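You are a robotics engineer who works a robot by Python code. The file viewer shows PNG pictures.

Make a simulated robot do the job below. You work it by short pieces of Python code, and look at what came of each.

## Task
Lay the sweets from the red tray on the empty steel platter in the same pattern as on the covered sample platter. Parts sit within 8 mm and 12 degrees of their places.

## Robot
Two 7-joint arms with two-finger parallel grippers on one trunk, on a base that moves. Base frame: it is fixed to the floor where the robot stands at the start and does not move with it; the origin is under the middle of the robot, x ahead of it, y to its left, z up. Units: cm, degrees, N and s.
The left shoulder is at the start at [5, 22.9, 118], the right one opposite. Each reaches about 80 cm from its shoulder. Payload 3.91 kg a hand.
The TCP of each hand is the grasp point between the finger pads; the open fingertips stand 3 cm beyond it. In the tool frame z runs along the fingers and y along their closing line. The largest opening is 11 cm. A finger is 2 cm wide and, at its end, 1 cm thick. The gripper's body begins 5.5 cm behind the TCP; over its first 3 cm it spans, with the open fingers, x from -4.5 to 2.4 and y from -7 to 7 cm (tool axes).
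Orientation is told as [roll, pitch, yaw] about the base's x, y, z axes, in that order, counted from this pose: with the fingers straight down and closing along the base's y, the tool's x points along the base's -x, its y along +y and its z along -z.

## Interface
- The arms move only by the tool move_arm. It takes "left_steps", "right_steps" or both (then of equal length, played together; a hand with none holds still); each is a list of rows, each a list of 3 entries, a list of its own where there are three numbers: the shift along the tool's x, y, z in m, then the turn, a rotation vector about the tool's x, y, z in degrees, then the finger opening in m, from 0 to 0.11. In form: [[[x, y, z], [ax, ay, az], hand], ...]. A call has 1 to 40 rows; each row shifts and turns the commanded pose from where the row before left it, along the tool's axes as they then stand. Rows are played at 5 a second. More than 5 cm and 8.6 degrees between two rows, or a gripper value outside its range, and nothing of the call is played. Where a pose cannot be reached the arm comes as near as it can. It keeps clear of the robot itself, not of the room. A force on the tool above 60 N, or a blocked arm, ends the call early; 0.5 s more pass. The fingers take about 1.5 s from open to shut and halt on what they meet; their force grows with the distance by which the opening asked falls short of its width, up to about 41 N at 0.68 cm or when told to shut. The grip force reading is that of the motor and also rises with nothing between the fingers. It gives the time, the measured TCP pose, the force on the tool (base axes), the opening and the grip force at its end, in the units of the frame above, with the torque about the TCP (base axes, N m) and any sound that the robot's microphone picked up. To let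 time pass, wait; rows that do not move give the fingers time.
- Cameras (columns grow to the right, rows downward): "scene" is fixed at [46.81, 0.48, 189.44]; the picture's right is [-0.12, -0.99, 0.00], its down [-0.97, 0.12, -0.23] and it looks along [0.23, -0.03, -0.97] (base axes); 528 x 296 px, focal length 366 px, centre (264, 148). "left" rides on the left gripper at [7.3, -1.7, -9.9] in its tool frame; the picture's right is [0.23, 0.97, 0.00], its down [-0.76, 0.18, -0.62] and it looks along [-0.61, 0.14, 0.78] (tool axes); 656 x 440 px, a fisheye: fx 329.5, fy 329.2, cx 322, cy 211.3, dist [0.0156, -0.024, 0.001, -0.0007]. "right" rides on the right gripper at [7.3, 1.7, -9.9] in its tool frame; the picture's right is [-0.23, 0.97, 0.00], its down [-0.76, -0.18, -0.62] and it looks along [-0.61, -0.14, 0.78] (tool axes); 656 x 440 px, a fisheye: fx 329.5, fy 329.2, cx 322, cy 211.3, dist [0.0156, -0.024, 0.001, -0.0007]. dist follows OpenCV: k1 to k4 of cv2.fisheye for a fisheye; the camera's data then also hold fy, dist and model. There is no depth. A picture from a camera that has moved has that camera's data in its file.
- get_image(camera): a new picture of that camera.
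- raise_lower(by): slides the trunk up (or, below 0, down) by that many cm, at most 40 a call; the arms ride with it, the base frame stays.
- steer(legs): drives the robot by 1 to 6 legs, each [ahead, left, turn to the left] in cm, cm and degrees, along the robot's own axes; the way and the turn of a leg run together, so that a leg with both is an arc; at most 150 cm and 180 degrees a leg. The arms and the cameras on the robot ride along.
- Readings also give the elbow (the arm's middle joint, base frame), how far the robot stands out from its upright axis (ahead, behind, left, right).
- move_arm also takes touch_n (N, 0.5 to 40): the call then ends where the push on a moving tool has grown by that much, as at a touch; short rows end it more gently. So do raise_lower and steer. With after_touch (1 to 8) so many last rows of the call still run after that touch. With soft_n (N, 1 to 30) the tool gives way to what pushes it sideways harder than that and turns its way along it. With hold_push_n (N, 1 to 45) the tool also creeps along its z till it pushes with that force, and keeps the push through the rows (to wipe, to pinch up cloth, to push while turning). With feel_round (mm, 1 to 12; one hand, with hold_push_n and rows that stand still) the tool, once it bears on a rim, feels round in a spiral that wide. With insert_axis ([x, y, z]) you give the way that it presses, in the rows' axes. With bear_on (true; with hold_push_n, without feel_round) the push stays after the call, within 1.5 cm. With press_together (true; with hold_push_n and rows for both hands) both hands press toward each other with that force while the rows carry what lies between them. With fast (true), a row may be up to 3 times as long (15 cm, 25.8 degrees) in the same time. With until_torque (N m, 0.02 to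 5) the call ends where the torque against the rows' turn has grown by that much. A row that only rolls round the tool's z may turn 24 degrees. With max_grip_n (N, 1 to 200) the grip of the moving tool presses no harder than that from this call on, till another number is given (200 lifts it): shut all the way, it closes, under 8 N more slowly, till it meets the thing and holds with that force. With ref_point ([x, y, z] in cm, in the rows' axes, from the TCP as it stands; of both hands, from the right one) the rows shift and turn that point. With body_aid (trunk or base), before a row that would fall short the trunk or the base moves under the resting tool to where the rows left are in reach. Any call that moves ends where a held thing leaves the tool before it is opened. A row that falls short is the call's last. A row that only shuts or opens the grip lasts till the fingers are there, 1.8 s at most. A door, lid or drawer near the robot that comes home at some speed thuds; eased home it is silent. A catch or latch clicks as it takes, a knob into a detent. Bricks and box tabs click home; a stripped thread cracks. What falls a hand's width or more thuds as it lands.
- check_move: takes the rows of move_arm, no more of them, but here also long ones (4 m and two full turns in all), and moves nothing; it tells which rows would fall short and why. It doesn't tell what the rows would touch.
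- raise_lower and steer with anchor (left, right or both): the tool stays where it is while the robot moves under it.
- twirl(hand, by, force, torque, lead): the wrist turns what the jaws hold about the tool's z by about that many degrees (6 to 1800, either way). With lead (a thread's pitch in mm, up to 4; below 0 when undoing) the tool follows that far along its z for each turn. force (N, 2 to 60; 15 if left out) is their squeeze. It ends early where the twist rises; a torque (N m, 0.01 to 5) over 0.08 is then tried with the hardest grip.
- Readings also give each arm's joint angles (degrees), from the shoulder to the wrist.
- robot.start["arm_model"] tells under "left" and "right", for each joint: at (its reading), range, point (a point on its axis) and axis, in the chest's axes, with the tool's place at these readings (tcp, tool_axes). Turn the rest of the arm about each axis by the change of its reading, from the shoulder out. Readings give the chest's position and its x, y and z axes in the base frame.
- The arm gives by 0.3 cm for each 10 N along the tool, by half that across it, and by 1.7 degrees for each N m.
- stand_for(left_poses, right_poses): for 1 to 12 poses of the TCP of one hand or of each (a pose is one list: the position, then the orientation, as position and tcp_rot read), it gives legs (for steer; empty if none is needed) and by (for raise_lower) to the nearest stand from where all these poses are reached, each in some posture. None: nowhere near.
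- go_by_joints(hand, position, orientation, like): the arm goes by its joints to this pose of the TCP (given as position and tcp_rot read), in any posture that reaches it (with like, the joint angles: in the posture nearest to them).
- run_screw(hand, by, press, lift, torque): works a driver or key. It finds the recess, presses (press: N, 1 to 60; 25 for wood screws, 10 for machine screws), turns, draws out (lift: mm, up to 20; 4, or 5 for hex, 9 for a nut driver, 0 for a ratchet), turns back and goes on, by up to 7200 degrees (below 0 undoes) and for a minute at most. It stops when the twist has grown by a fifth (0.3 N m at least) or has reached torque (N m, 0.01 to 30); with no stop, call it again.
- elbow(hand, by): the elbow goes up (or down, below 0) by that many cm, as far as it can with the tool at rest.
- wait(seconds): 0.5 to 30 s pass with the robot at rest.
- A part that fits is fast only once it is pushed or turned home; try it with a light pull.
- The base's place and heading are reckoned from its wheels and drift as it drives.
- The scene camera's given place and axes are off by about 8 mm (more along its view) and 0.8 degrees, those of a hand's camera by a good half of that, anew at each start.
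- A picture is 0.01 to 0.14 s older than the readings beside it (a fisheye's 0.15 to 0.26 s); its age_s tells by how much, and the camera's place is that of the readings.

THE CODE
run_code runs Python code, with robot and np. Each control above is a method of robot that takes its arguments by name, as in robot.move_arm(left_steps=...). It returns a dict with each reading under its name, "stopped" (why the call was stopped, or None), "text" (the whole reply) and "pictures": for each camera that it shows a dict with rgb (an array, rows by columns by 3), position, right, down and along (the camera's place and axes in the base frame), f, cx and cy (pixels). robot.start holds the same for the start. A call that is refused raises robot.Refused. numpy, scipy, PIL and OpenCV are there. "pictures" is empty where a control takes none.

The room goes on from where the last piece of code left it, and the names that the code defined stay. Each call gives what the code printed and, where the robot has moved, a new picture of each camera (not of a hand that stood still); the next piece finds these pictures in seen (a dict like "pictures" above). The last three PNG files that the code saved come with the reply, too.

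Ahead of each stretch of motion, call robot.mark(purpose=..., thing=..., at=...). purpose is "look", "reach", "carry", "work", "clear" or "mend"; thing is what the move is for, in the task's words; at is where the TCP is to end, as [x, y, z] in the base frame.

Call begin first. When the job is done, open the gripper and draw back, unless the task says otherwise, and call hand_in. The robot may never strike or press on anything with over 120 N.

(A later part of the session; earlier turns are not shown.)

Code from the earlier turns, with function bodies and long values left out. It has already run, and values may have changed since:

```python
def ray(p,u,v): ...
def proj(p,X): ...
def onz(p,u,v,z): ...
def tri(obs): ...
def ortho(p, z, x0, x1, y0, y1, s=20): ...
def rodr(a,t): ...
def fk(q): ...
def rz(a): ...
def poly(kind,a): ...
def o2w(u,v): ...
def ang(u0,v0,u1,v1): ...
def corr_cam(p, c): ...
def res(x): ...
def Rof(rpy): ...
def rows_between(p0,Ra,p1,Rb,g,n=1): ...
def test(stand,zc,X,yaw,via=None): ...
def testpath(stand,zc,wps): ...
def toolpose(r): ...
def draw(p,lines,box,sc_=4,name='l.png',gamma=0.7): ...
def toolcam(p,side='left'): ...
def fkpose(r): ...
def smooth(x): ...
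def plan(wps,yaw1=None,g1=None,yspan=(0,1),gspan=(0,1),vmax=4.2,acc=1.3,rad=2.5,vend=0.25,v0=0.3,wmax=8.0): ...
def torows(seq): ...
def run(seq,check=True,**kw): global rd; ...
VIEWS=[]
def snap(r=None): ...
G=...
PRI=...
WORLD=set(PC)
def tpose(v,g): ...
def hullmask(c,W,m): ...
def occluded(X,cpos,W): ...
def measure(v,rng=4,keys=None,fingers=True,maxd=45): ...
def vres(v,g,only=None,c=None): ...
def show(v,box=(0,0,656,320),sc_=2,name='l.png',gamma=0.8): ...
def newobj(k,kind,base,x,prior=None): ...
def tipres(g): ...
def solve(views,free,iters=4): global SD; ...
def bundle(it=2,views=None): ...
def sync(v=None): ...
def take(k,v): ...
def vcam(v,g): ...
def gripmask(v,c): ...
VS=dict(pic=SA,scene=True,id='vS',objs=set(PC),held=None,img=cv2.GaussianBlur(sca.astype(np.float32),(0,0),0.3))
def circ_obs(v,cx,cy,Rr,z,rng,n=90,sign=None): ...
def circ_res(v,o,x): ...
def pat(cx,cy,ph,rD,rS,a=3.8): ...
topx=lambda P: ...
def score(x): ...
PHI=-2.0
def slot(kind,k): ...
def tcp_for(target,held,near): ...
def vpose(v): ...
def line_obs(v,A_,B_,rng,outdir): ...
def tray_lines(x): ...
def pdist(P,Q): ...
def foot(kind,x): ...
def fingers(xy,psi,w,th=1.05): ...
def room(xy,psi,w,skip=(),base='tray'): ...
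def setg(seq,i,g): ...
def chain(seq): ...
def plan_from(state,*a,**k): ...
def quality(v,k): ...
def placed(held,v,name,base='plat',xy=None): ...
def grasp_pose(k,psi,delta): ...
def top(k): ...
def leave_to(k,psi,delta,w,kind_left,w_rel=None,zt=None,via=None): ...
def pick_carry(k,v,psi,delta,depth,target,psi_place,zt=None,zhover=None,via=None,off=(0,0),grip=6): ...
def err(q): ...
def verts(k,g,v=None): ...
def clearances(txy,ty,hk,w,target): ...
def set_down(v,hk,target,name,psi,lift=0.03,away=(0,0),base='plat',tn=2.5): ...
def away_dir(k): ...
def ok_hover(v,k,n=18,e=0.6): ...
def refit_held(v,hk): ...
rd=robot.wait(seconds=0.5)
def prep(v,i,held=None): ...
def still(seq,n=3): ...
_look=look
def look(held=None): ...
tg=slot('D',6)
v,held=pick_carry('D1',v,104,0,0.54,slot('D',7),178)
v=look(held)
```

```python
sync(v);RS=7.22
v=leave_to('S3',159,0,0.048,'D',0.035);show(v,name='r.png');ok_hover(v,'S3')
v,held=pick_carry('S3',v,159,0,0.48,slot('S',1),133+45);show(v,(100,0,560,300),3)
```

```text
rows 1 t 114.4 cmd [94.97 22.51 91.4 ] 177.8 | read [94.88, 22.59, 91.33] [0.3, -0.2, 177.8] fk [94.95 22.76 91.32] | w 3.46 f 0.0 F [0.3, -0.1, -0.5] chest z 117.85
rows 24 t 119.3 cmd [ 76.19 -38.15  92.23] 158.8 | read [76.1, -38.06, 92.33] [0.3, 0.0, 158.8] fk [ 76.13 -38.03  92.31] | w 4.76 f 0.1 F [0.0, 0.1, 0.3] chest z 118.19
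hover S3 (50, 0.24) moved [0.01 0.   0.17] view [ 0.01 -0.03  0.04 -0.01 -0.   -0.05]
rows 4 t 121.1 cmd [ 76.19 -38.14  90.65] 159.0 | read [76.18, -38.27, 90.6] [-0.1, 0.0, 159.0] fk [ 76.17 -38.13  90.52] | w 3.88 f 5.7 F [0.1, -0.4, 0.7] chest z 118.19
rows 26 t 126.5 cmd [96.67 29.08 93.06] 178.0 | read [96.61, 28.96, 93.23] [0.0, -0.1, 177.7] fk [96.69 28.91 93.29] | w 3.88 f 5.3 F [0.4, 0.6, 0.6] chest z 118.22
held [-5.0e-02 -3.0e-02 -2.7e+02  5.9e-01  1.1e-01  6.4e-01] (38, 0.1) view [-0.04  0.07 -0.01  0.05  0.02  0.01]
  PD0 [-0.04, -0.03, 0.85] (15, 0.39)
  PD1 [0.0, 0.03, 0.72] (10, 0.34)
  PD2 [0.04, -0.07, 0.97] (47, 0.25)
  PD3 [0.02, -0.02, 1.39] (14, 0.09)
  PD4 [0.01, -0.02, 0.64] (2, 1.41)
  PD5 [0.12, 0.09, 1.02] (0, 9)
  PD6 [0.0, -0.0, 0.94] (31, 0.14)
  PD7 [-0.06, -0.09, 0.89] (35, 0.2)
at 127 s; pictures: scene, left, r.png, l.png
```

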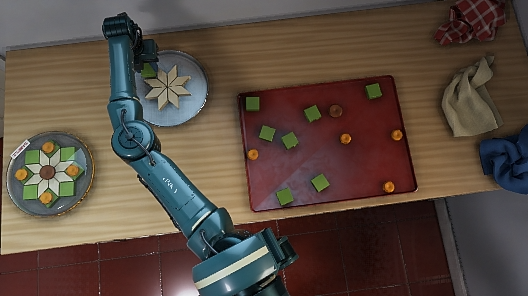

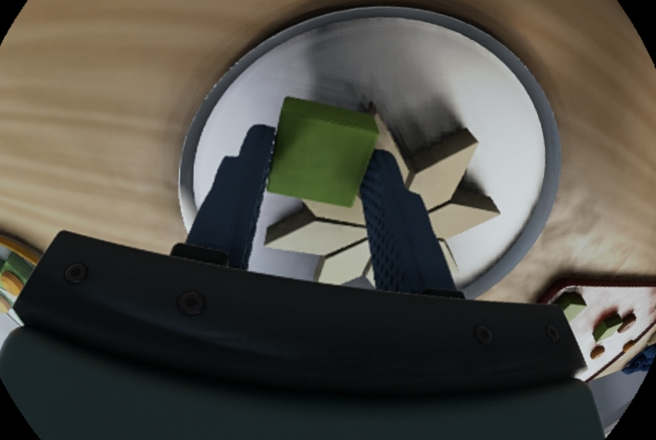

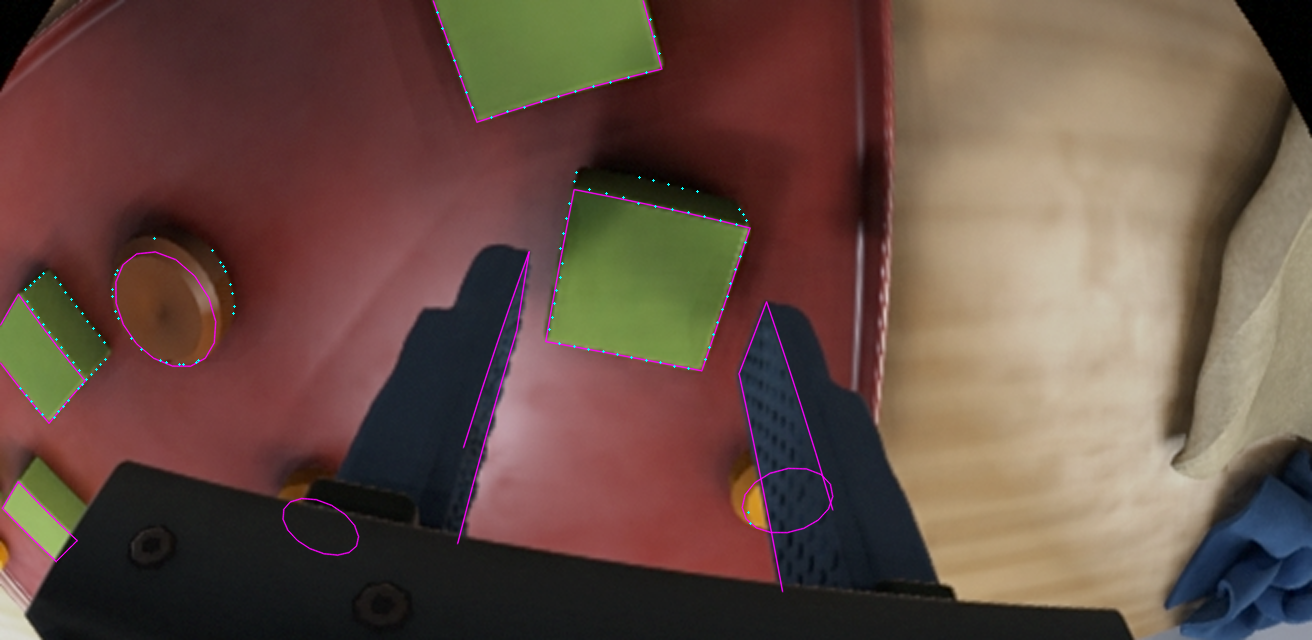

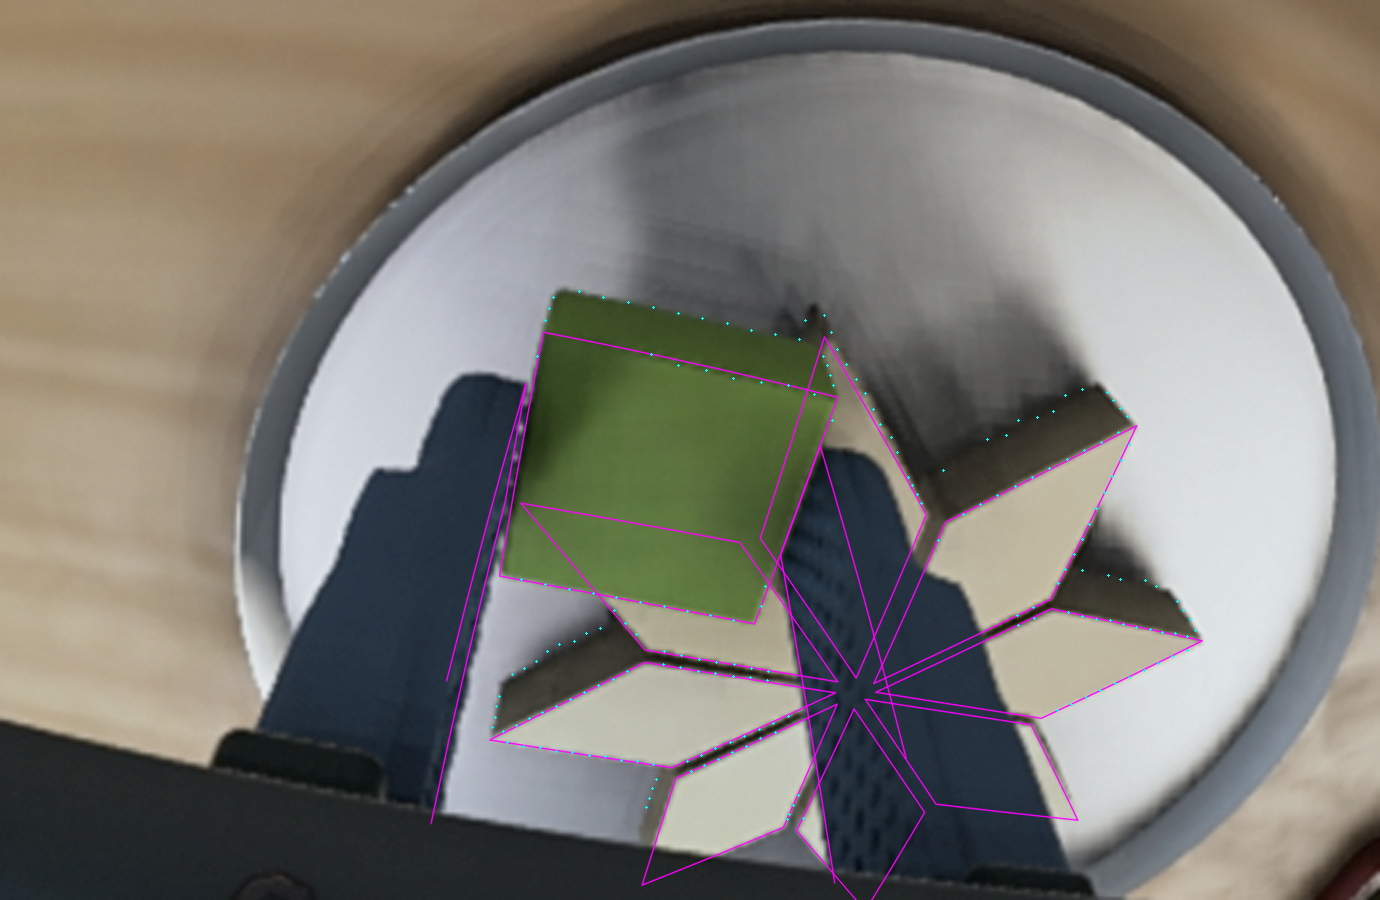

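```python
def put_square(v,hk,k,psi):
    set_down(v,hk,slot('S',k),'PS%d'%k,psi,lift=G[hk][3]+0.12,away=0.18*rz(PHI+45*k)[:2,0],tn=2.0)
    if rd['stopped']: raise RuntimeError('touched')
put_square(v,held,1,178)
v=leave_to('S1',186,0,0.048,'S',0.046);show(v,name='r.png');ok_hover(v,'S1')
v,held=pick_carry('S1',v,186,0,0.45,slot('S',0),133);show(v,(100,0,560,300),3)
```

```text
gaps {'PD0': (0.31, -1.19), 'PD1': (0.33, 1.18)}
rows 5 t 127.9 cmd [96.62 29.05 91.25] 178.0 | read [96.56, 29.01, 91.27] [0.0, 0.0, 178.3] fk [96.65 28.93 91.27] | w 3.88 f 5.5 F [0.3, 0.1, -1.0] chest z 118.22
PS1 [-0.02, -0.08, 0.23]
rows 1 t 128.5 cmd [96.6  28.97 91.27] 178.2 | read [96.56, 29.01, 91.27] [0.0, 0.0, 178.3] fk [96.6  29.02 91.25] | w 4.58 f 0.1 F [0.6, 0.0, -0.5] chest z 118.22
rows 25 t 133.6 cmd [ 82.63 -37.03  92.23] 186.7 | read [82.65, -37.05, 91.94] [-0.1, 0.2, -173.4] fk [ 82.74 -37.    91.99] | w 4.78 f 0.1 F [-0.4, -0.1, -0.4] chest z 118.18
hover S1 (54, 0.15) moved [-0.    0.    0.05] view [ 0.03  0.05  0.07  0.08  0.01 -0.03]
rows 3 t 136.2 cmd [ 82.63 -37.03  90.68] 186.8 | read [82.78, -37.14, 90.71] [0.0, 0.2, -172.8] fk [ 82.6  -37.08  90.61] | w 3.88 f 5.1 F [-0.2, 0.3, -0.4] chest z 118.18
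rows 24 t 141.1 cmd [98.61 23.91 93.09] 133.0 | read [98.41, 24.05, 92.98] [0.0, -0.2, 133.3] fk [98.36 24.03 92.96] | w 3.88 f 4.7 F [0.0, -0.2, -0.4] chest z 117.9
held [-9.0000e-02 -4.0000e-02 -2.6986e+02  5.2000e-01 -9.0000e-02 -2.3000e-01] (40, 0.16) view [-0.05 -0.04  0.01  0.    0.01  0.02]
  PD0 [-0.04, -0.02, 0.83] (11, 0.16)
  PD1 [0.01, 0.03, 0.66] (36, 0.16)
  PD2 [0.04, -0.06, 0.96] (13, 0.17)
  PD3 [0.02, -0.02, 1.39] (3, 0.02)
  PD4 [0.01, -0.02, 0.64] (0, 9)
  PD5 [0.13, 0.09, 0.95] (31, 0.21)
  PD6 [0.01, -0.0, 0.84] (30, 0.17)
  PD7 [-0.05, -0.05, 0.38] (17, 0.48)
  PS1 [-0.04, -0.12, 1.09] (14, 0.06)
at 141 s; pictures: scene, left, r.png, l.png
```

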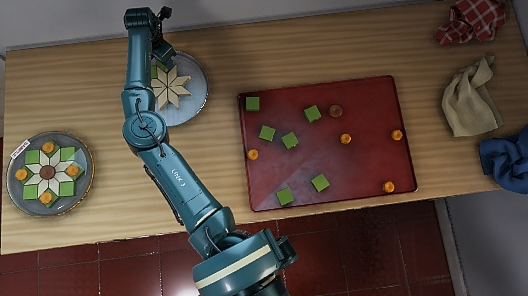

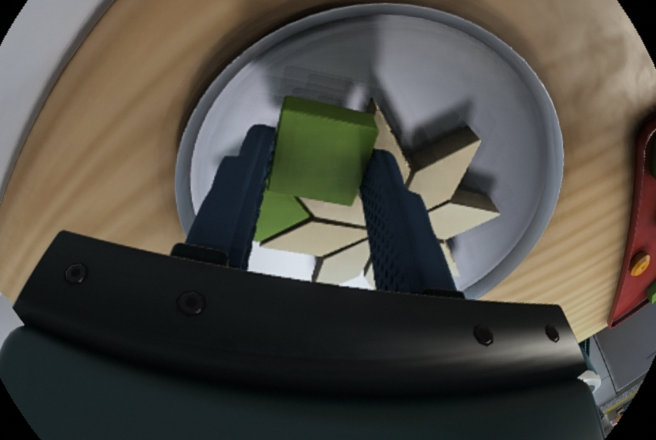

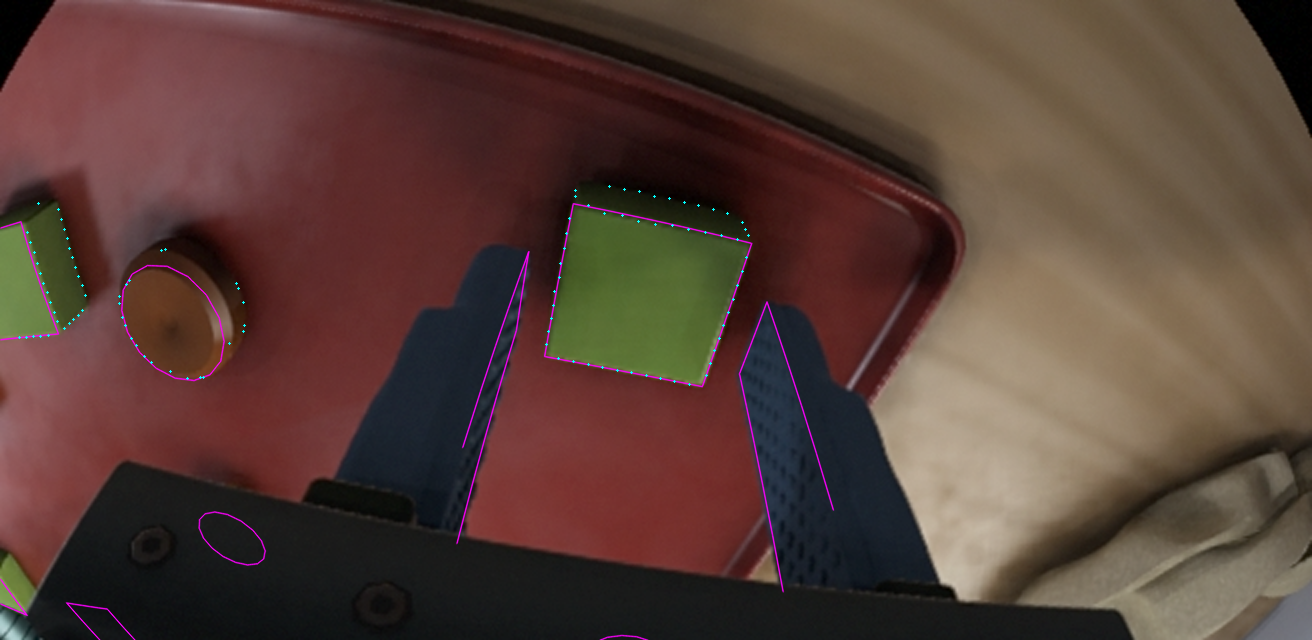

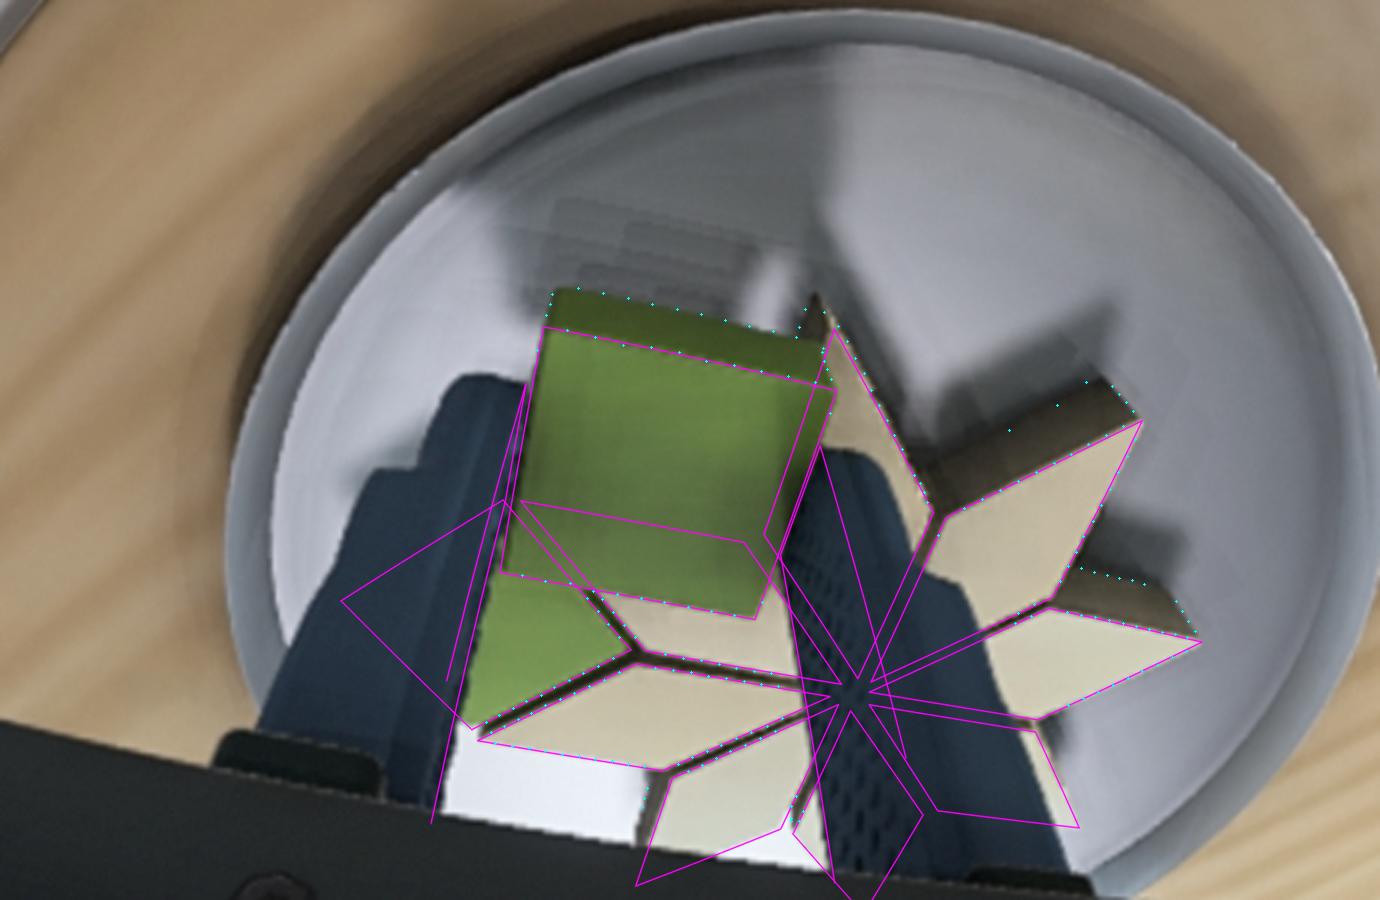

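```python
put_square(v,held,0,133)
v=leave_to('S2',108,0,0.048,'S',0.046);show(v,name='r.png');ok_hover(v,'S2')
v,held=pick_carry('S2',v,108,0,0.45,slot('S',2),133);show(v,(100,0,560,300),3)
```

```text
gaps {'PD0': (0.34, 1.15), 'PD7': (0.38, -1.14), 'PS1': (0.43, 1.26)}
rows 5 t 142.6 cmd [98.51 23.95 91.25] 132.9 | read [98.59, 23.76, 91.27] [-0.2, 0.3, 132.7] fk [98.69 23.73 91.41] | w 3.88 f 4.4 F [0.4, 0.3, -0.5] chest z 118.24
PS0 [0.14, -0.21, -0.15]
rows 1 t 143.2 cmd [98.64 23.74 91.34] 132.7 | read [98.6, 23.79, 91.25] [0.1, 0.0, 132.7] fk [98.66 23.84 91.35] | w 4.56 f 0.0 F [0.0, 0.1, -0.5] chest z 118.22
rows 20 t 147.3 cmd [ 77.83 -17.78  92.23] 108.4 | read [77.76, -17.79, 92.23] [0.3, 0.0, 108.5] fk [ 77.81 -17.76  92.09] | w 4.86 f 0.0 F [-0.1, -0.3, 0.2] chest z 118.12
hover S2 (55, 0.17) moved [-0.   -0.   -0.05] view [-0.01  0.04  0.03 -0.02  0.   -0.03]
rows 4 t 149.8 cmd [ 77.83 -17.78  90.68] 108.3 | read [77.81, -17.8, 90.66] [0.2, 0.0, 108.5] fk [ 77.8  -17.74  90.58] | w 3.89 f 4.7 F [-0.4, -0.5, 0.1] chest z 118.12
rows 21 t 154.1 cmd [91.64 31.38 93.09] 133.0 | read [91.6, 31.48, 93.22] [-0.1, -0.4, 132.9] fk [91.68 31.42 93.16] | w 3.89 f 4.8 F [-0.2, -0.9, -0.2] chest z 118.11
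held [-8.0000e-02 -4.0000e-02 -1.7982e+02  4.9000e-01 -6.0000e-02 -1.2000e-01] (40, 0.14) view [ 0.02  0.   -0.04  0.02  0.01 -0.02]
  PD0 [-0.04, -0.03, 0.83] (21, 0.47)
  PD1 [0.01, 0.03, 0.67] (44, 0.29)
  PD2 [0.05, -0.07, 0.95] (26, 0.26)
  PD3 [0.03, -0.02, 1.41] (43, 0.24)
  PD4 [0.02, -0.02, 0.54] (47, 0.26)
  PD5 [0.14, 0.08, 0.73] (42, 0.26)
  PD6 [0.02, 0.01, 0.78] (21, 0.18)
  PD7 [-0.05, -0.04, 0.55] (16, 0.26)
  PS0 [0.14, -0.21, -0.15] (0, 9)
  PS1 [-0.05, -0.1, 1.55] (25, 0.43)
at 154 s; pictures: scene, left, r.png, l.png
```

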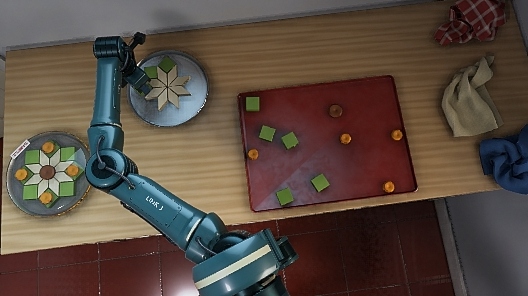

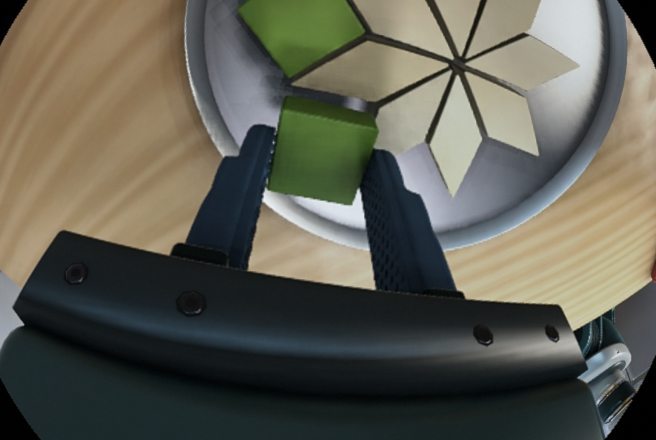

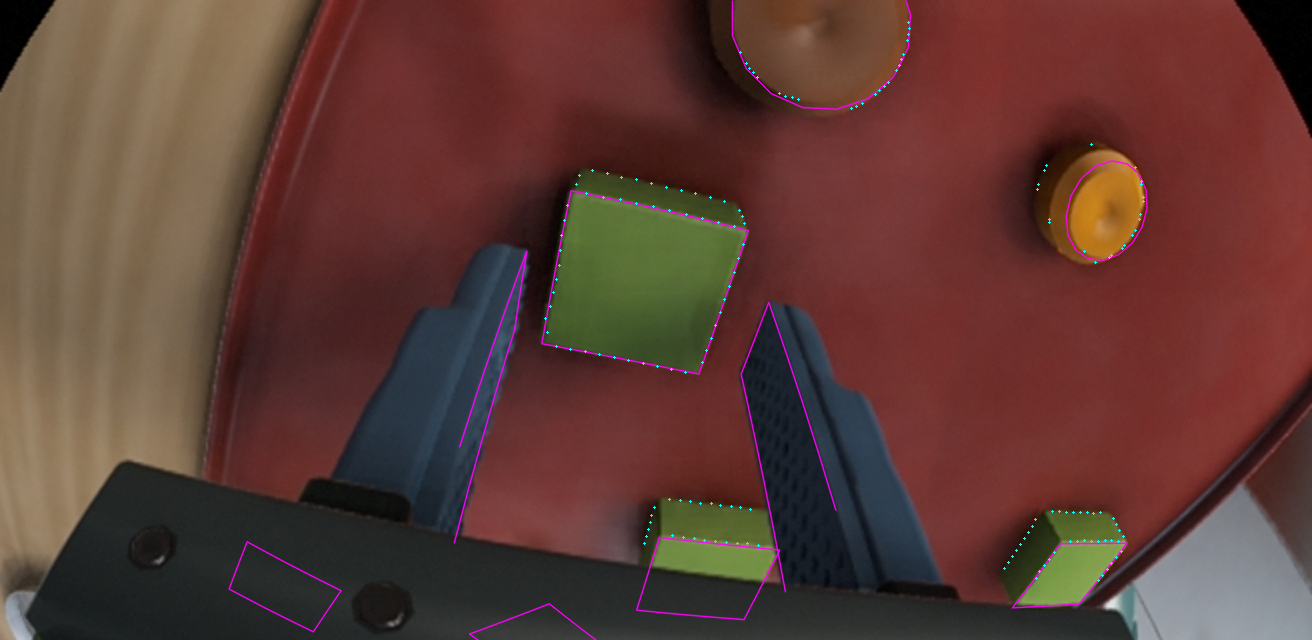

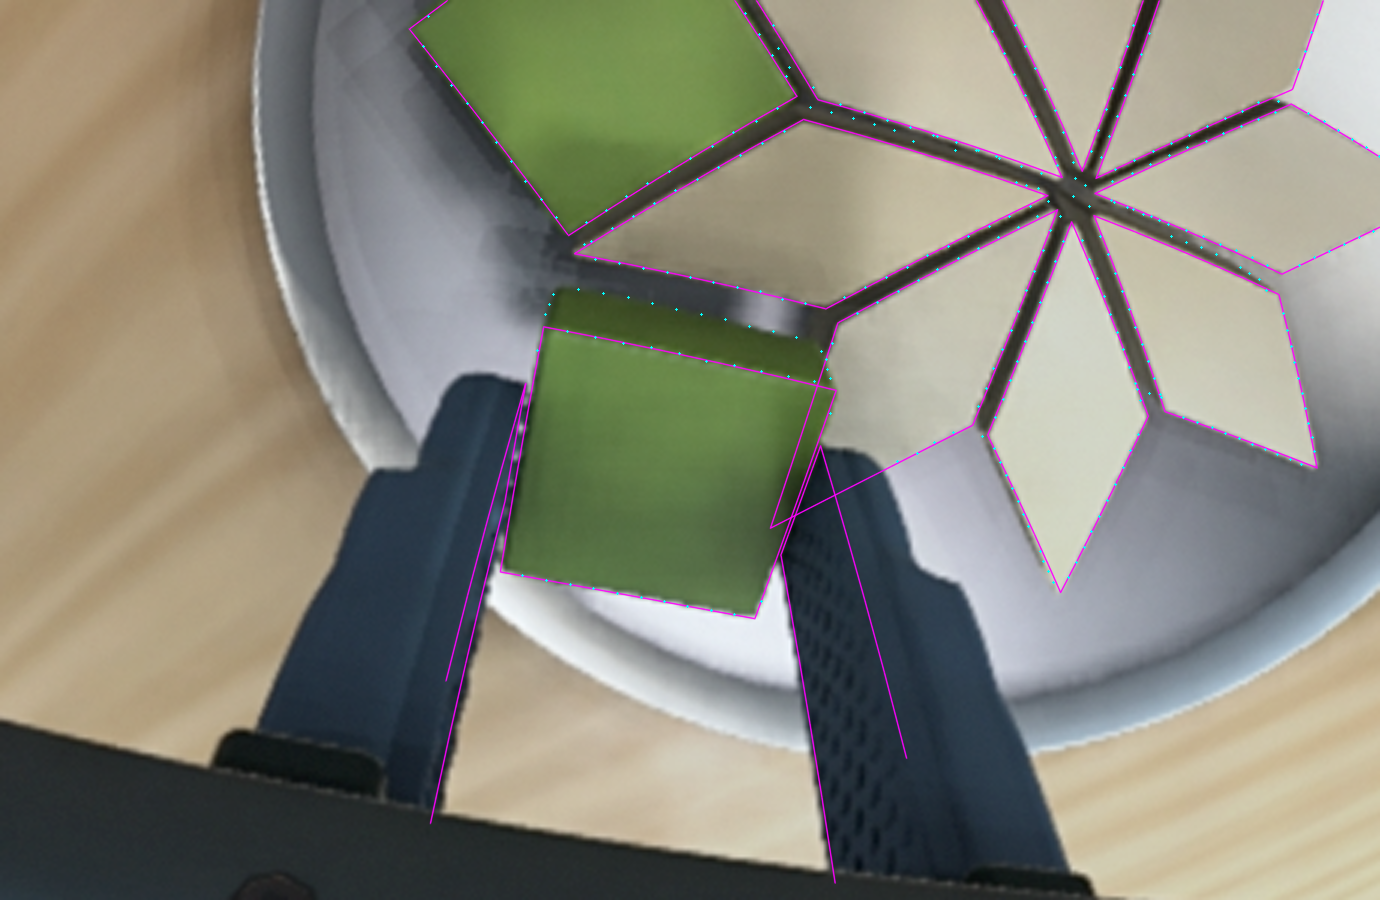

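```python
put_square(v,held,2,133)
v=leave_to('S0',85,0,0.048,'S',0.046);show(v,name='r.png');ok_hover(v,'S0')
v,held=pick_carry('S0',v,85,0,0.45,slot('S',7),88);show(v,(100,0,560,300),3)
```

```text
gaps {'PD1': (0.28, 1.27), 'PD2': (0.33, -1.17), 'PS1': (0.54, 1.52)}
rows 5 t 155.4 cmd [91.56 31.41 91.25] 132.8 | read [91.53, 31.39, 91.45] [0.0, 0.3, 133.0] fk [91.58 31.36 91.4 ] | w 3.89 f 4.8 F [-0.8, -0.3, -0.1] chest z 118.39
PS2 [0.01, -0.04, 0.19]
rows 1 t 156.0 cmd [91.55 31.38 91.42] 133.0 | read [91.54, 31.38, 91.45] [0.0, 0.3, 133.0] fk [91.58 31.33 91.4 ] | w 4.55 f 0.1 F [-1.6, -0.4, -0.2] chest z 118.39
rows 16 t 159.3 cmd [83.11 -0.7  92.23] 83.1 | read [82.89, -0.6, 92.11] [-0.2, -0.1, 83.0] fk [82.99 -0.69 92.11] | w 4.77 f 0.0 F [-0.2, 0.1, 0.0] chest z 118.03
hover S0 (56, 0.22) moved [-0.05  0.08 -0.06] view [ 0.01  0.08  0.03  0.01  0.04 -0.08]
rows 3 t 162.2 cmd [83.06 -0.62 90.68] 83.0 | read [83.08, -0.62, 90.7] [0.3, 0.0, 83.0] fk [83.13 -0.78 90.72] | w 3.91 f 3.4 F [-0.8, 0.1, 0.2] chest z 118.03
rows 15 t 165.3 cmd [96.31 18.88 93.09] 88.0 | read [96.38, 18.76, 93.15] [0.5, 0.1, 87.8] fk [96.36 18.97 93.14] | w 3.91 f 3.4 F [-0.5, 0.9, 0.3] chest z 117.91
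held [ 1.0000e-01  1.0000e-02 -1.8005e+02  4.0000e-01  4.0000e-02  7.7000e-01] (41, 0.27) view [-0.03 -0.03 -0.04 -0.02  0.01  0.01]
  PD0 [-0.04, -0.02, 0.81] (37, 0.2)
  PD1 [0.01, 0.03, 0.68] (11, 0.13)
  PD2 [0.05, -0.06, 0.95] (2, 1.26)
  PD3 [0.03, -0.02, 1.41] (0, 9)
  PD4 [0.01, -0.01, 0.54] (33, 0.21)
  PD5 [0.14, 0.09, 0.74] (29, 0.21)
  PD6 [0.02, 0.01, 0.72] (15, 0.27)
  PD7 [-0.05, -0.04, 0.57] (11, 0.32)
  PS0 [-0.02, -0.02, -0.12] (15, 0.06)
  PS1 [-0.05, -0.1, 1.52] (14, 0.1)
  PS2 [0.01, -0.04, 0.19] (0, 9)
at 165 s; pictures: scene, left, r.png, l.png
```

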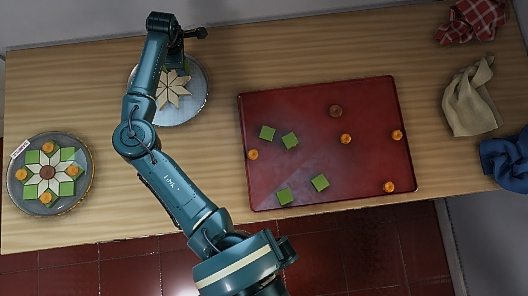

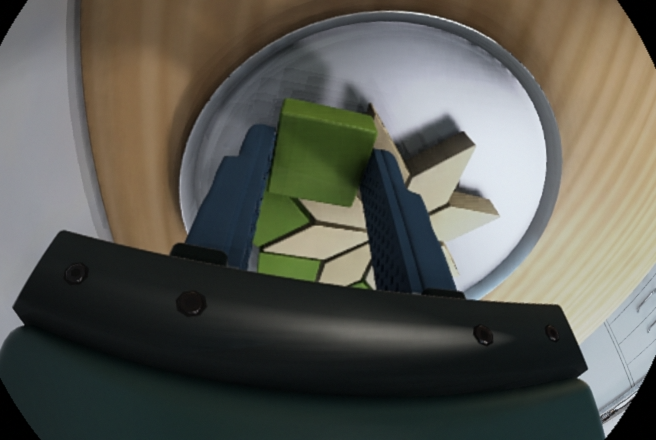

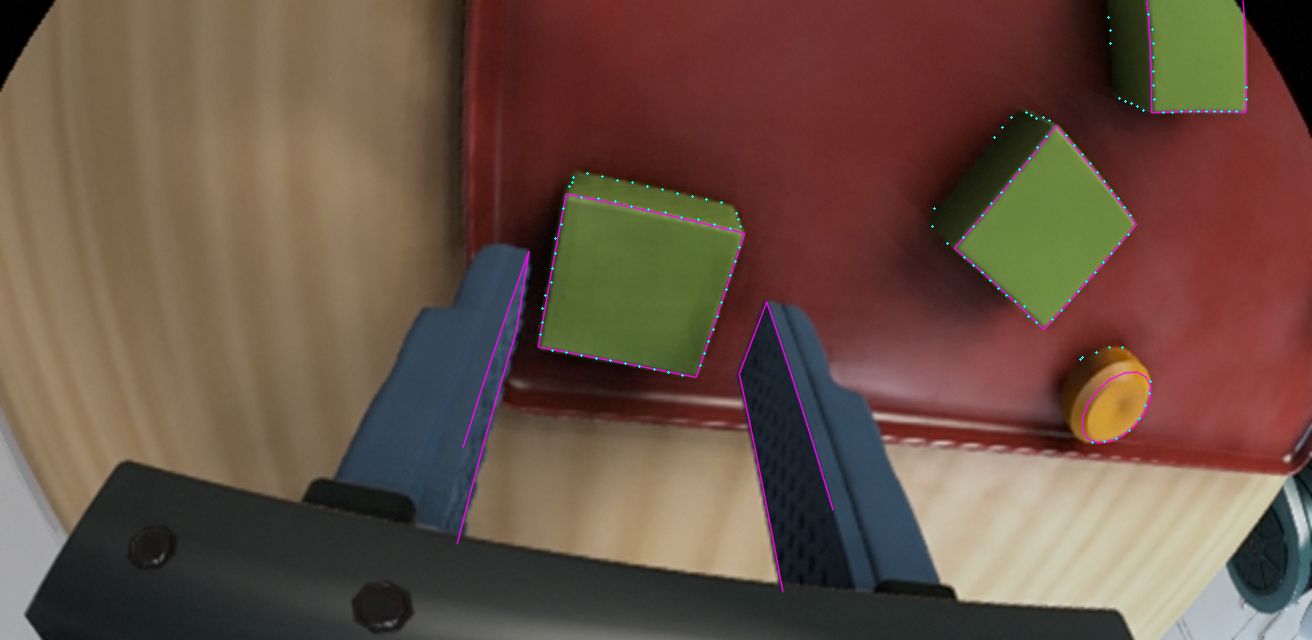

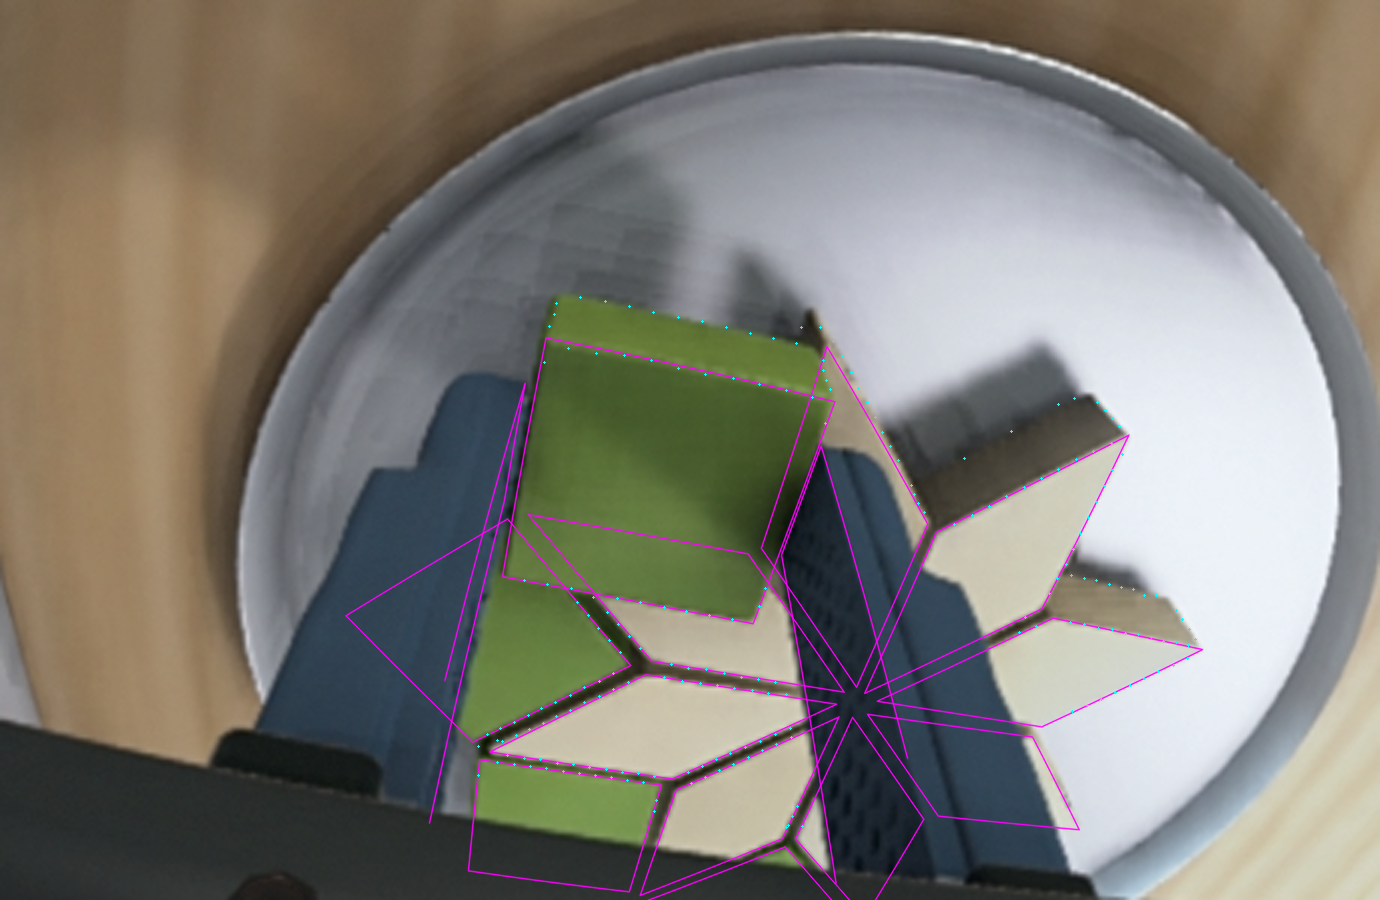

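```python
put_square(v,held,7,88)
v=leave_to('S4',64,0,0.048,'S',0.046);show(v,name='r.png');ok_hover(v,'S4')
v,held=pick_carry('S4',v,64,0,0.48,slot('S',3),88,grip=7);show(v,(100,0,560,300),3)
```

```text
gaps {'PD6': (0.28, -1.2), 'PD7': (0.29, 1.3), 'PS0': (0.48, 1.48)}
rows 5 t 166.8 cmd [96.32 18.78 91.25] 88.0 | read [96.41, 18.9, 91.18] [0.0, 0.3, 88.3] fk [96.32 18.94 91.24] | w 3.91 f 2.9 F [-0.3, -0.2, -1.0] chest z 117.91
PS7 [0.05, 0.13, 0.22]
rows 1 t 167.4 cmd [96.36 18.92 91.21] 88.3 | read [96.4, 18.87, 91.17] [-0.2, -0.4, 88.3] fk [96.36 18.85 91.26] | w 4.61 f 0.1 F [0.0, 0.7, 1.2] chest z 117.91
rows 16 t 170.7 cmd [73.44 -3.69 92.23] 64.8 | read [73.26, -3.72, 91.96] [-0.3, -0.2, 64.6] fk [73.33 -3.91 92.07] | w 4.79 f 0.0 F [0.1, -1.3, 0.0] chest z 117.86
hover S4 (56, 0.15) moved [-0.   -0.01 -0.01] view [-0.04  0.03  0.03  0.02  0.03 -0.06]
rows 3 t 172.4 cmd [73.44 -3.7  90.65] 64.7 | read [73.47, -3.74, 90.65] [0.0, -0.3, 64.8] fk [73.47 -3.8  90.73] | w 3.86 f 10.0 F [-0.3, -0.1, 0.9] chest z 117.86
rows 18 t 176.1 cmd [86.47 29.44 93.06] 88.0 | read [86.54, 29.52, 93.04] [-0.3, -0.2, 88.2] fk [86.5  29.41 93.2 ] | w 3.86 f 9.8 F [0.1, -0.2, -0.9] chest z 118.29
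held [-4.0000e-02 -1.0000e-02 -1.8017e+02  5.2000e-01  9.0000e-02 -7.0000e-01] (40, 0.19) view [-0.04  0.01  0.    0.01 -0.    0.  ]
  PD0 [-0.04, -0.02, 0.78] (35, 0.39)
  PD1 [0.01, 0.03, 0.69] (42, 0.3)
  PD2 [0.06, -0.06, 0.98] (33, 0.34)
  PD3 [0.04, -0.02, 1.33] (55, 0.27)
  PD4 [0.02, -0.01, 0.65] (13, 0.19)
  PD5 [0.14, 0.09, 0.74] (0, 9)
  PD6 [0.02, 0.01, 0.72] (0, 9)
  PD7 [-0.05, -0.04, 0.57] (0, 9)
  PS0 [-0.03, 0.01, -0.03] (22, 0.16)
  PS1 [-0.05, -0.11, 1.51] (42, 0.26)
  PS2 [0.09, -0.21, -0.02] (15, 0.09)
  PS7 [0.05, 0.13, 0.22] (0, 9)
at 176 s; pictures: scene, left, r.png, l.png
```

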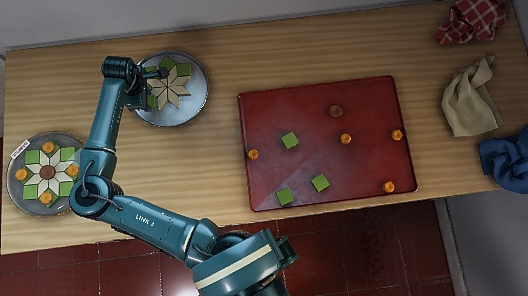

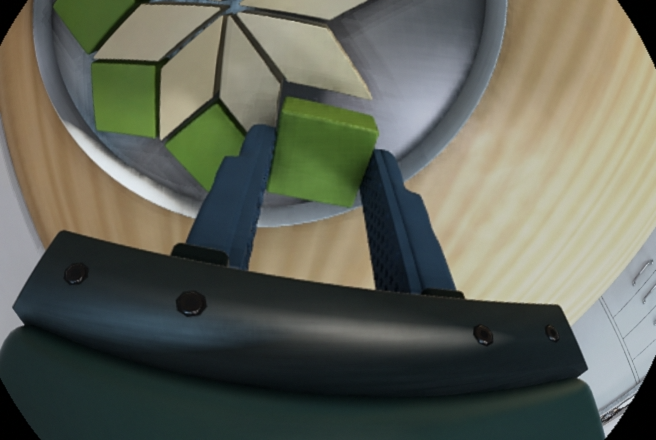

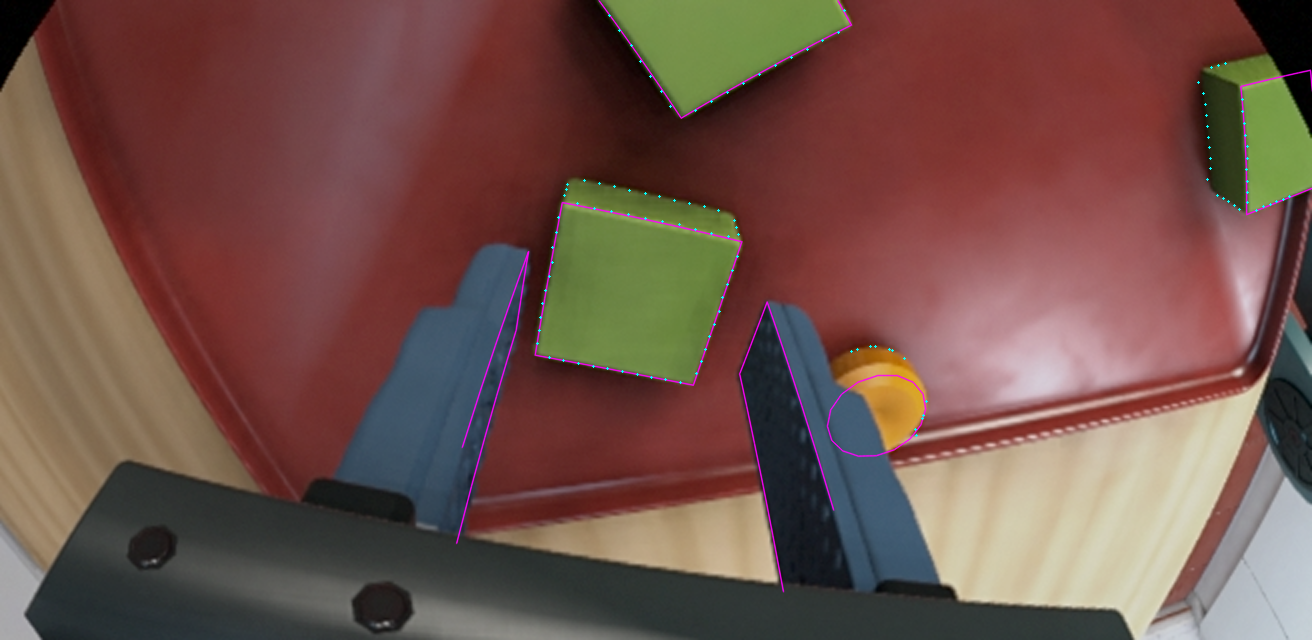

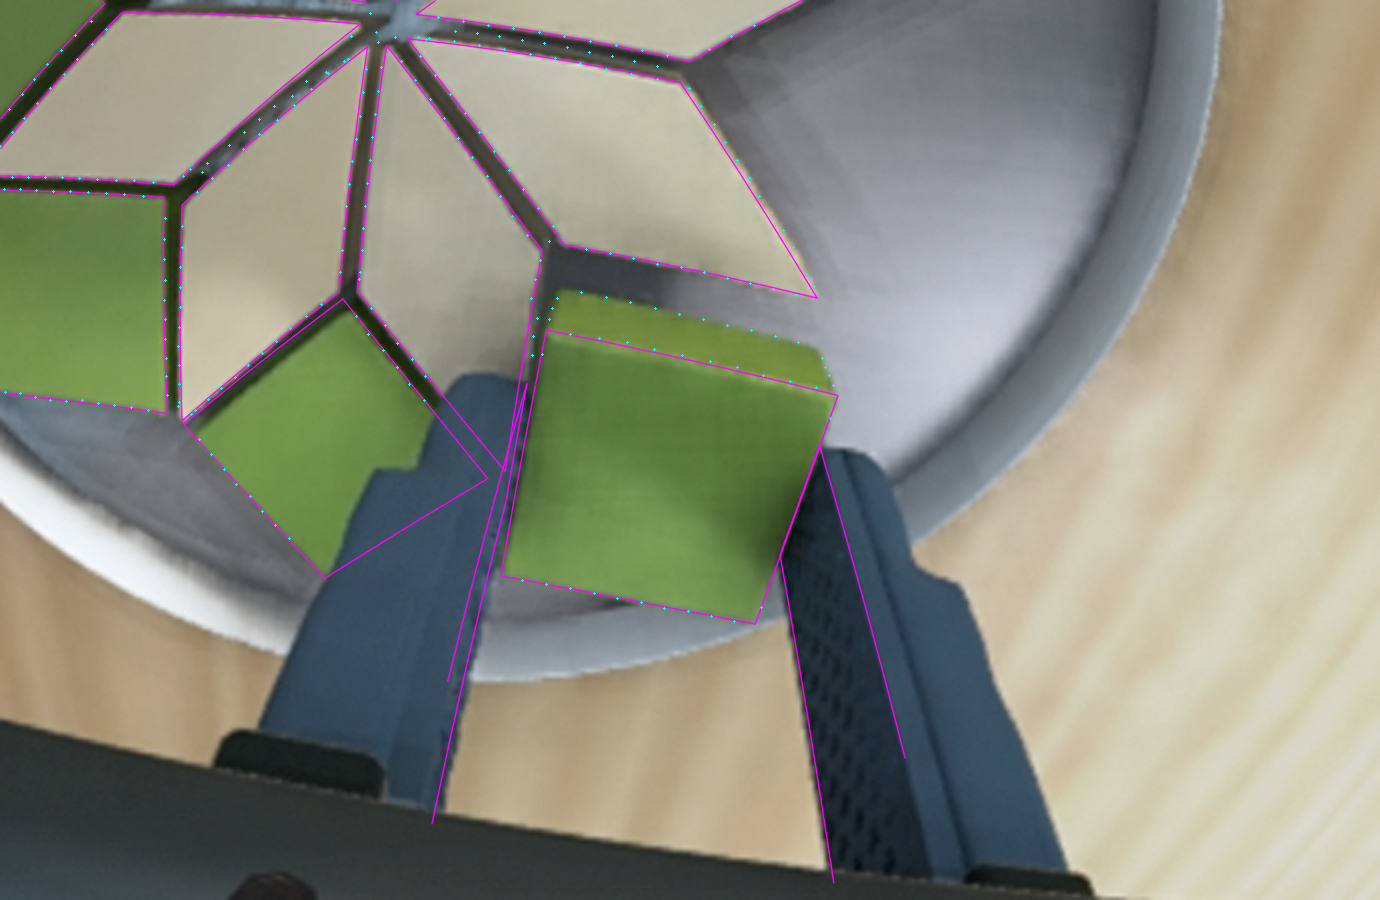

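```python
G['PS2']=PRI['PS2'][0].copy();
for rng in(2.5,2):
    measure(v,rng,fingers=False,maxd=32);solve([v],['PS2'],2)
print(err('PS2'),quality(v,'PS2'))
def look(held=None):
    if held: m,s=PRI[held];s=s.copy();s[3]=0.25;PRI[held]=(m,s)
    v=_look(held,(3.5,2.5,2.5) if held else (6,3,2.5))
    if held: refit_held(v,held)
    return v
put_square(v,held,3,88)
v=leave_to('S5',111,0,0.048,'S',0.046);show(v,name='r.png');ok_hover(v,'S5')
v,held=pick_carry('S5',v,111,0,0.46,slot('S',6),133,grip=6.5);show(v,(100,0,560,300),3)
```

```text
[0.05, -0.19, 0.69] (18, 0.21)
gaps {'PD2': (0.34, -1.11), 'PD3': (0.34, 1.29), 'PS2': (0.56, -0.02)}
rows 5 t 177.6 cmd [86.46 29.48 91.25] 88.2 | read [86.56, 29.45, 91.2] [0.1, 0.3, 88.2] fk [86.51 29.62 91.34] | w 3.86 f 10.0 F [0.6, 0.6, -0.1] chest z 118.05
PS3 [0.07, 0.05, 0.01]
rows 1 t 178.2 cmd [86.53 29.54 91.27] 88.2 | read [86.57, 29.42, 91.2] [0.2, -0.3, 88.1] fk [86.52 29.57 91.33] | w 4.57 f 0.1 F [-1.3, 0.5, 0.6] chest z 118.05
rows 19 t 182.1 cmd [70.55 -9.98 92.23] 111.2 | read [70.3, -10.0, 92.04] [0.1, -0.1, 111.3] fk [ 70.26 -10.14  92.06] | w 4.76 f 0.1 F [-0.1, 0.2, -0.3] chest z 117.9
hover S5 (56, 0.2) moved [ 0.   -0.   -0.17] view [-0.01  0.05  0.05 -0.01  0.01  0.  ]
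rows 3 t 184.3 cmd [70.55 -9.98 90.67] 111.1 | read [70.71, -9.93, 90.73] [0.0, -0.1, 111.0] fk [ 70.65 -10.14  90.69] | w 3.87 f 8.4 F [0.2, 0.1, -0.1] chest z 117.9
rows 17 t 187.8 cmd [91.14 16.94 93.08] 133.0 | read [91.18, 16.87, 93.24] [-0.3, 0.0, 132.8] fk [91.29 16.86 93.27] | w 3.87 f 8.8 F [0.5, -0.7, 0.4] chest z 118.27
held [ 6.0000e-02 -4.0000e-02 -1.7984e+02  4.0000e-01 -1.2000e-01 -6.9000e-01] (41, 0.13) view [-0.04  0.05 -0.01  0.    0.01  0.03]
  PD0 [-0.04, -0.03, 0.78] (35, 0.14)
  PD1 [0.01, 0.03, 0.72] (21, 0.17)
  PD2 [0.06, -0.06, 0.98] (0, 9)
  PD3 [0.04, -0.02, 1.31] (4, 0.12)
  PD4 [0.03, -0.01, 0.65] (35, 0.18)
  PD5 [0.14, 0.09, 0.74] (6, 0.2)
  PD6 [0.02, 0.01, 0.64] (21, 0.43)
  PD7 [-0.03, -0.03, 0.79] (31, 0.28)
  PS0 [-0.01, -0.03, -0.37] (55, 0.25)
  PS1 [-0.05, -0.12, 1.47] (41, 0.13)
  PS2 [0.07, -0.2, 0.6] (1, 1.05)
  PS3 [0.07, 0.05, 0.01] (0, 9)
  PS7 [0.03, 0.06, 0.47] (54, 0.23)
at 188 s; pictures: scene, left, r.png, l.png
```

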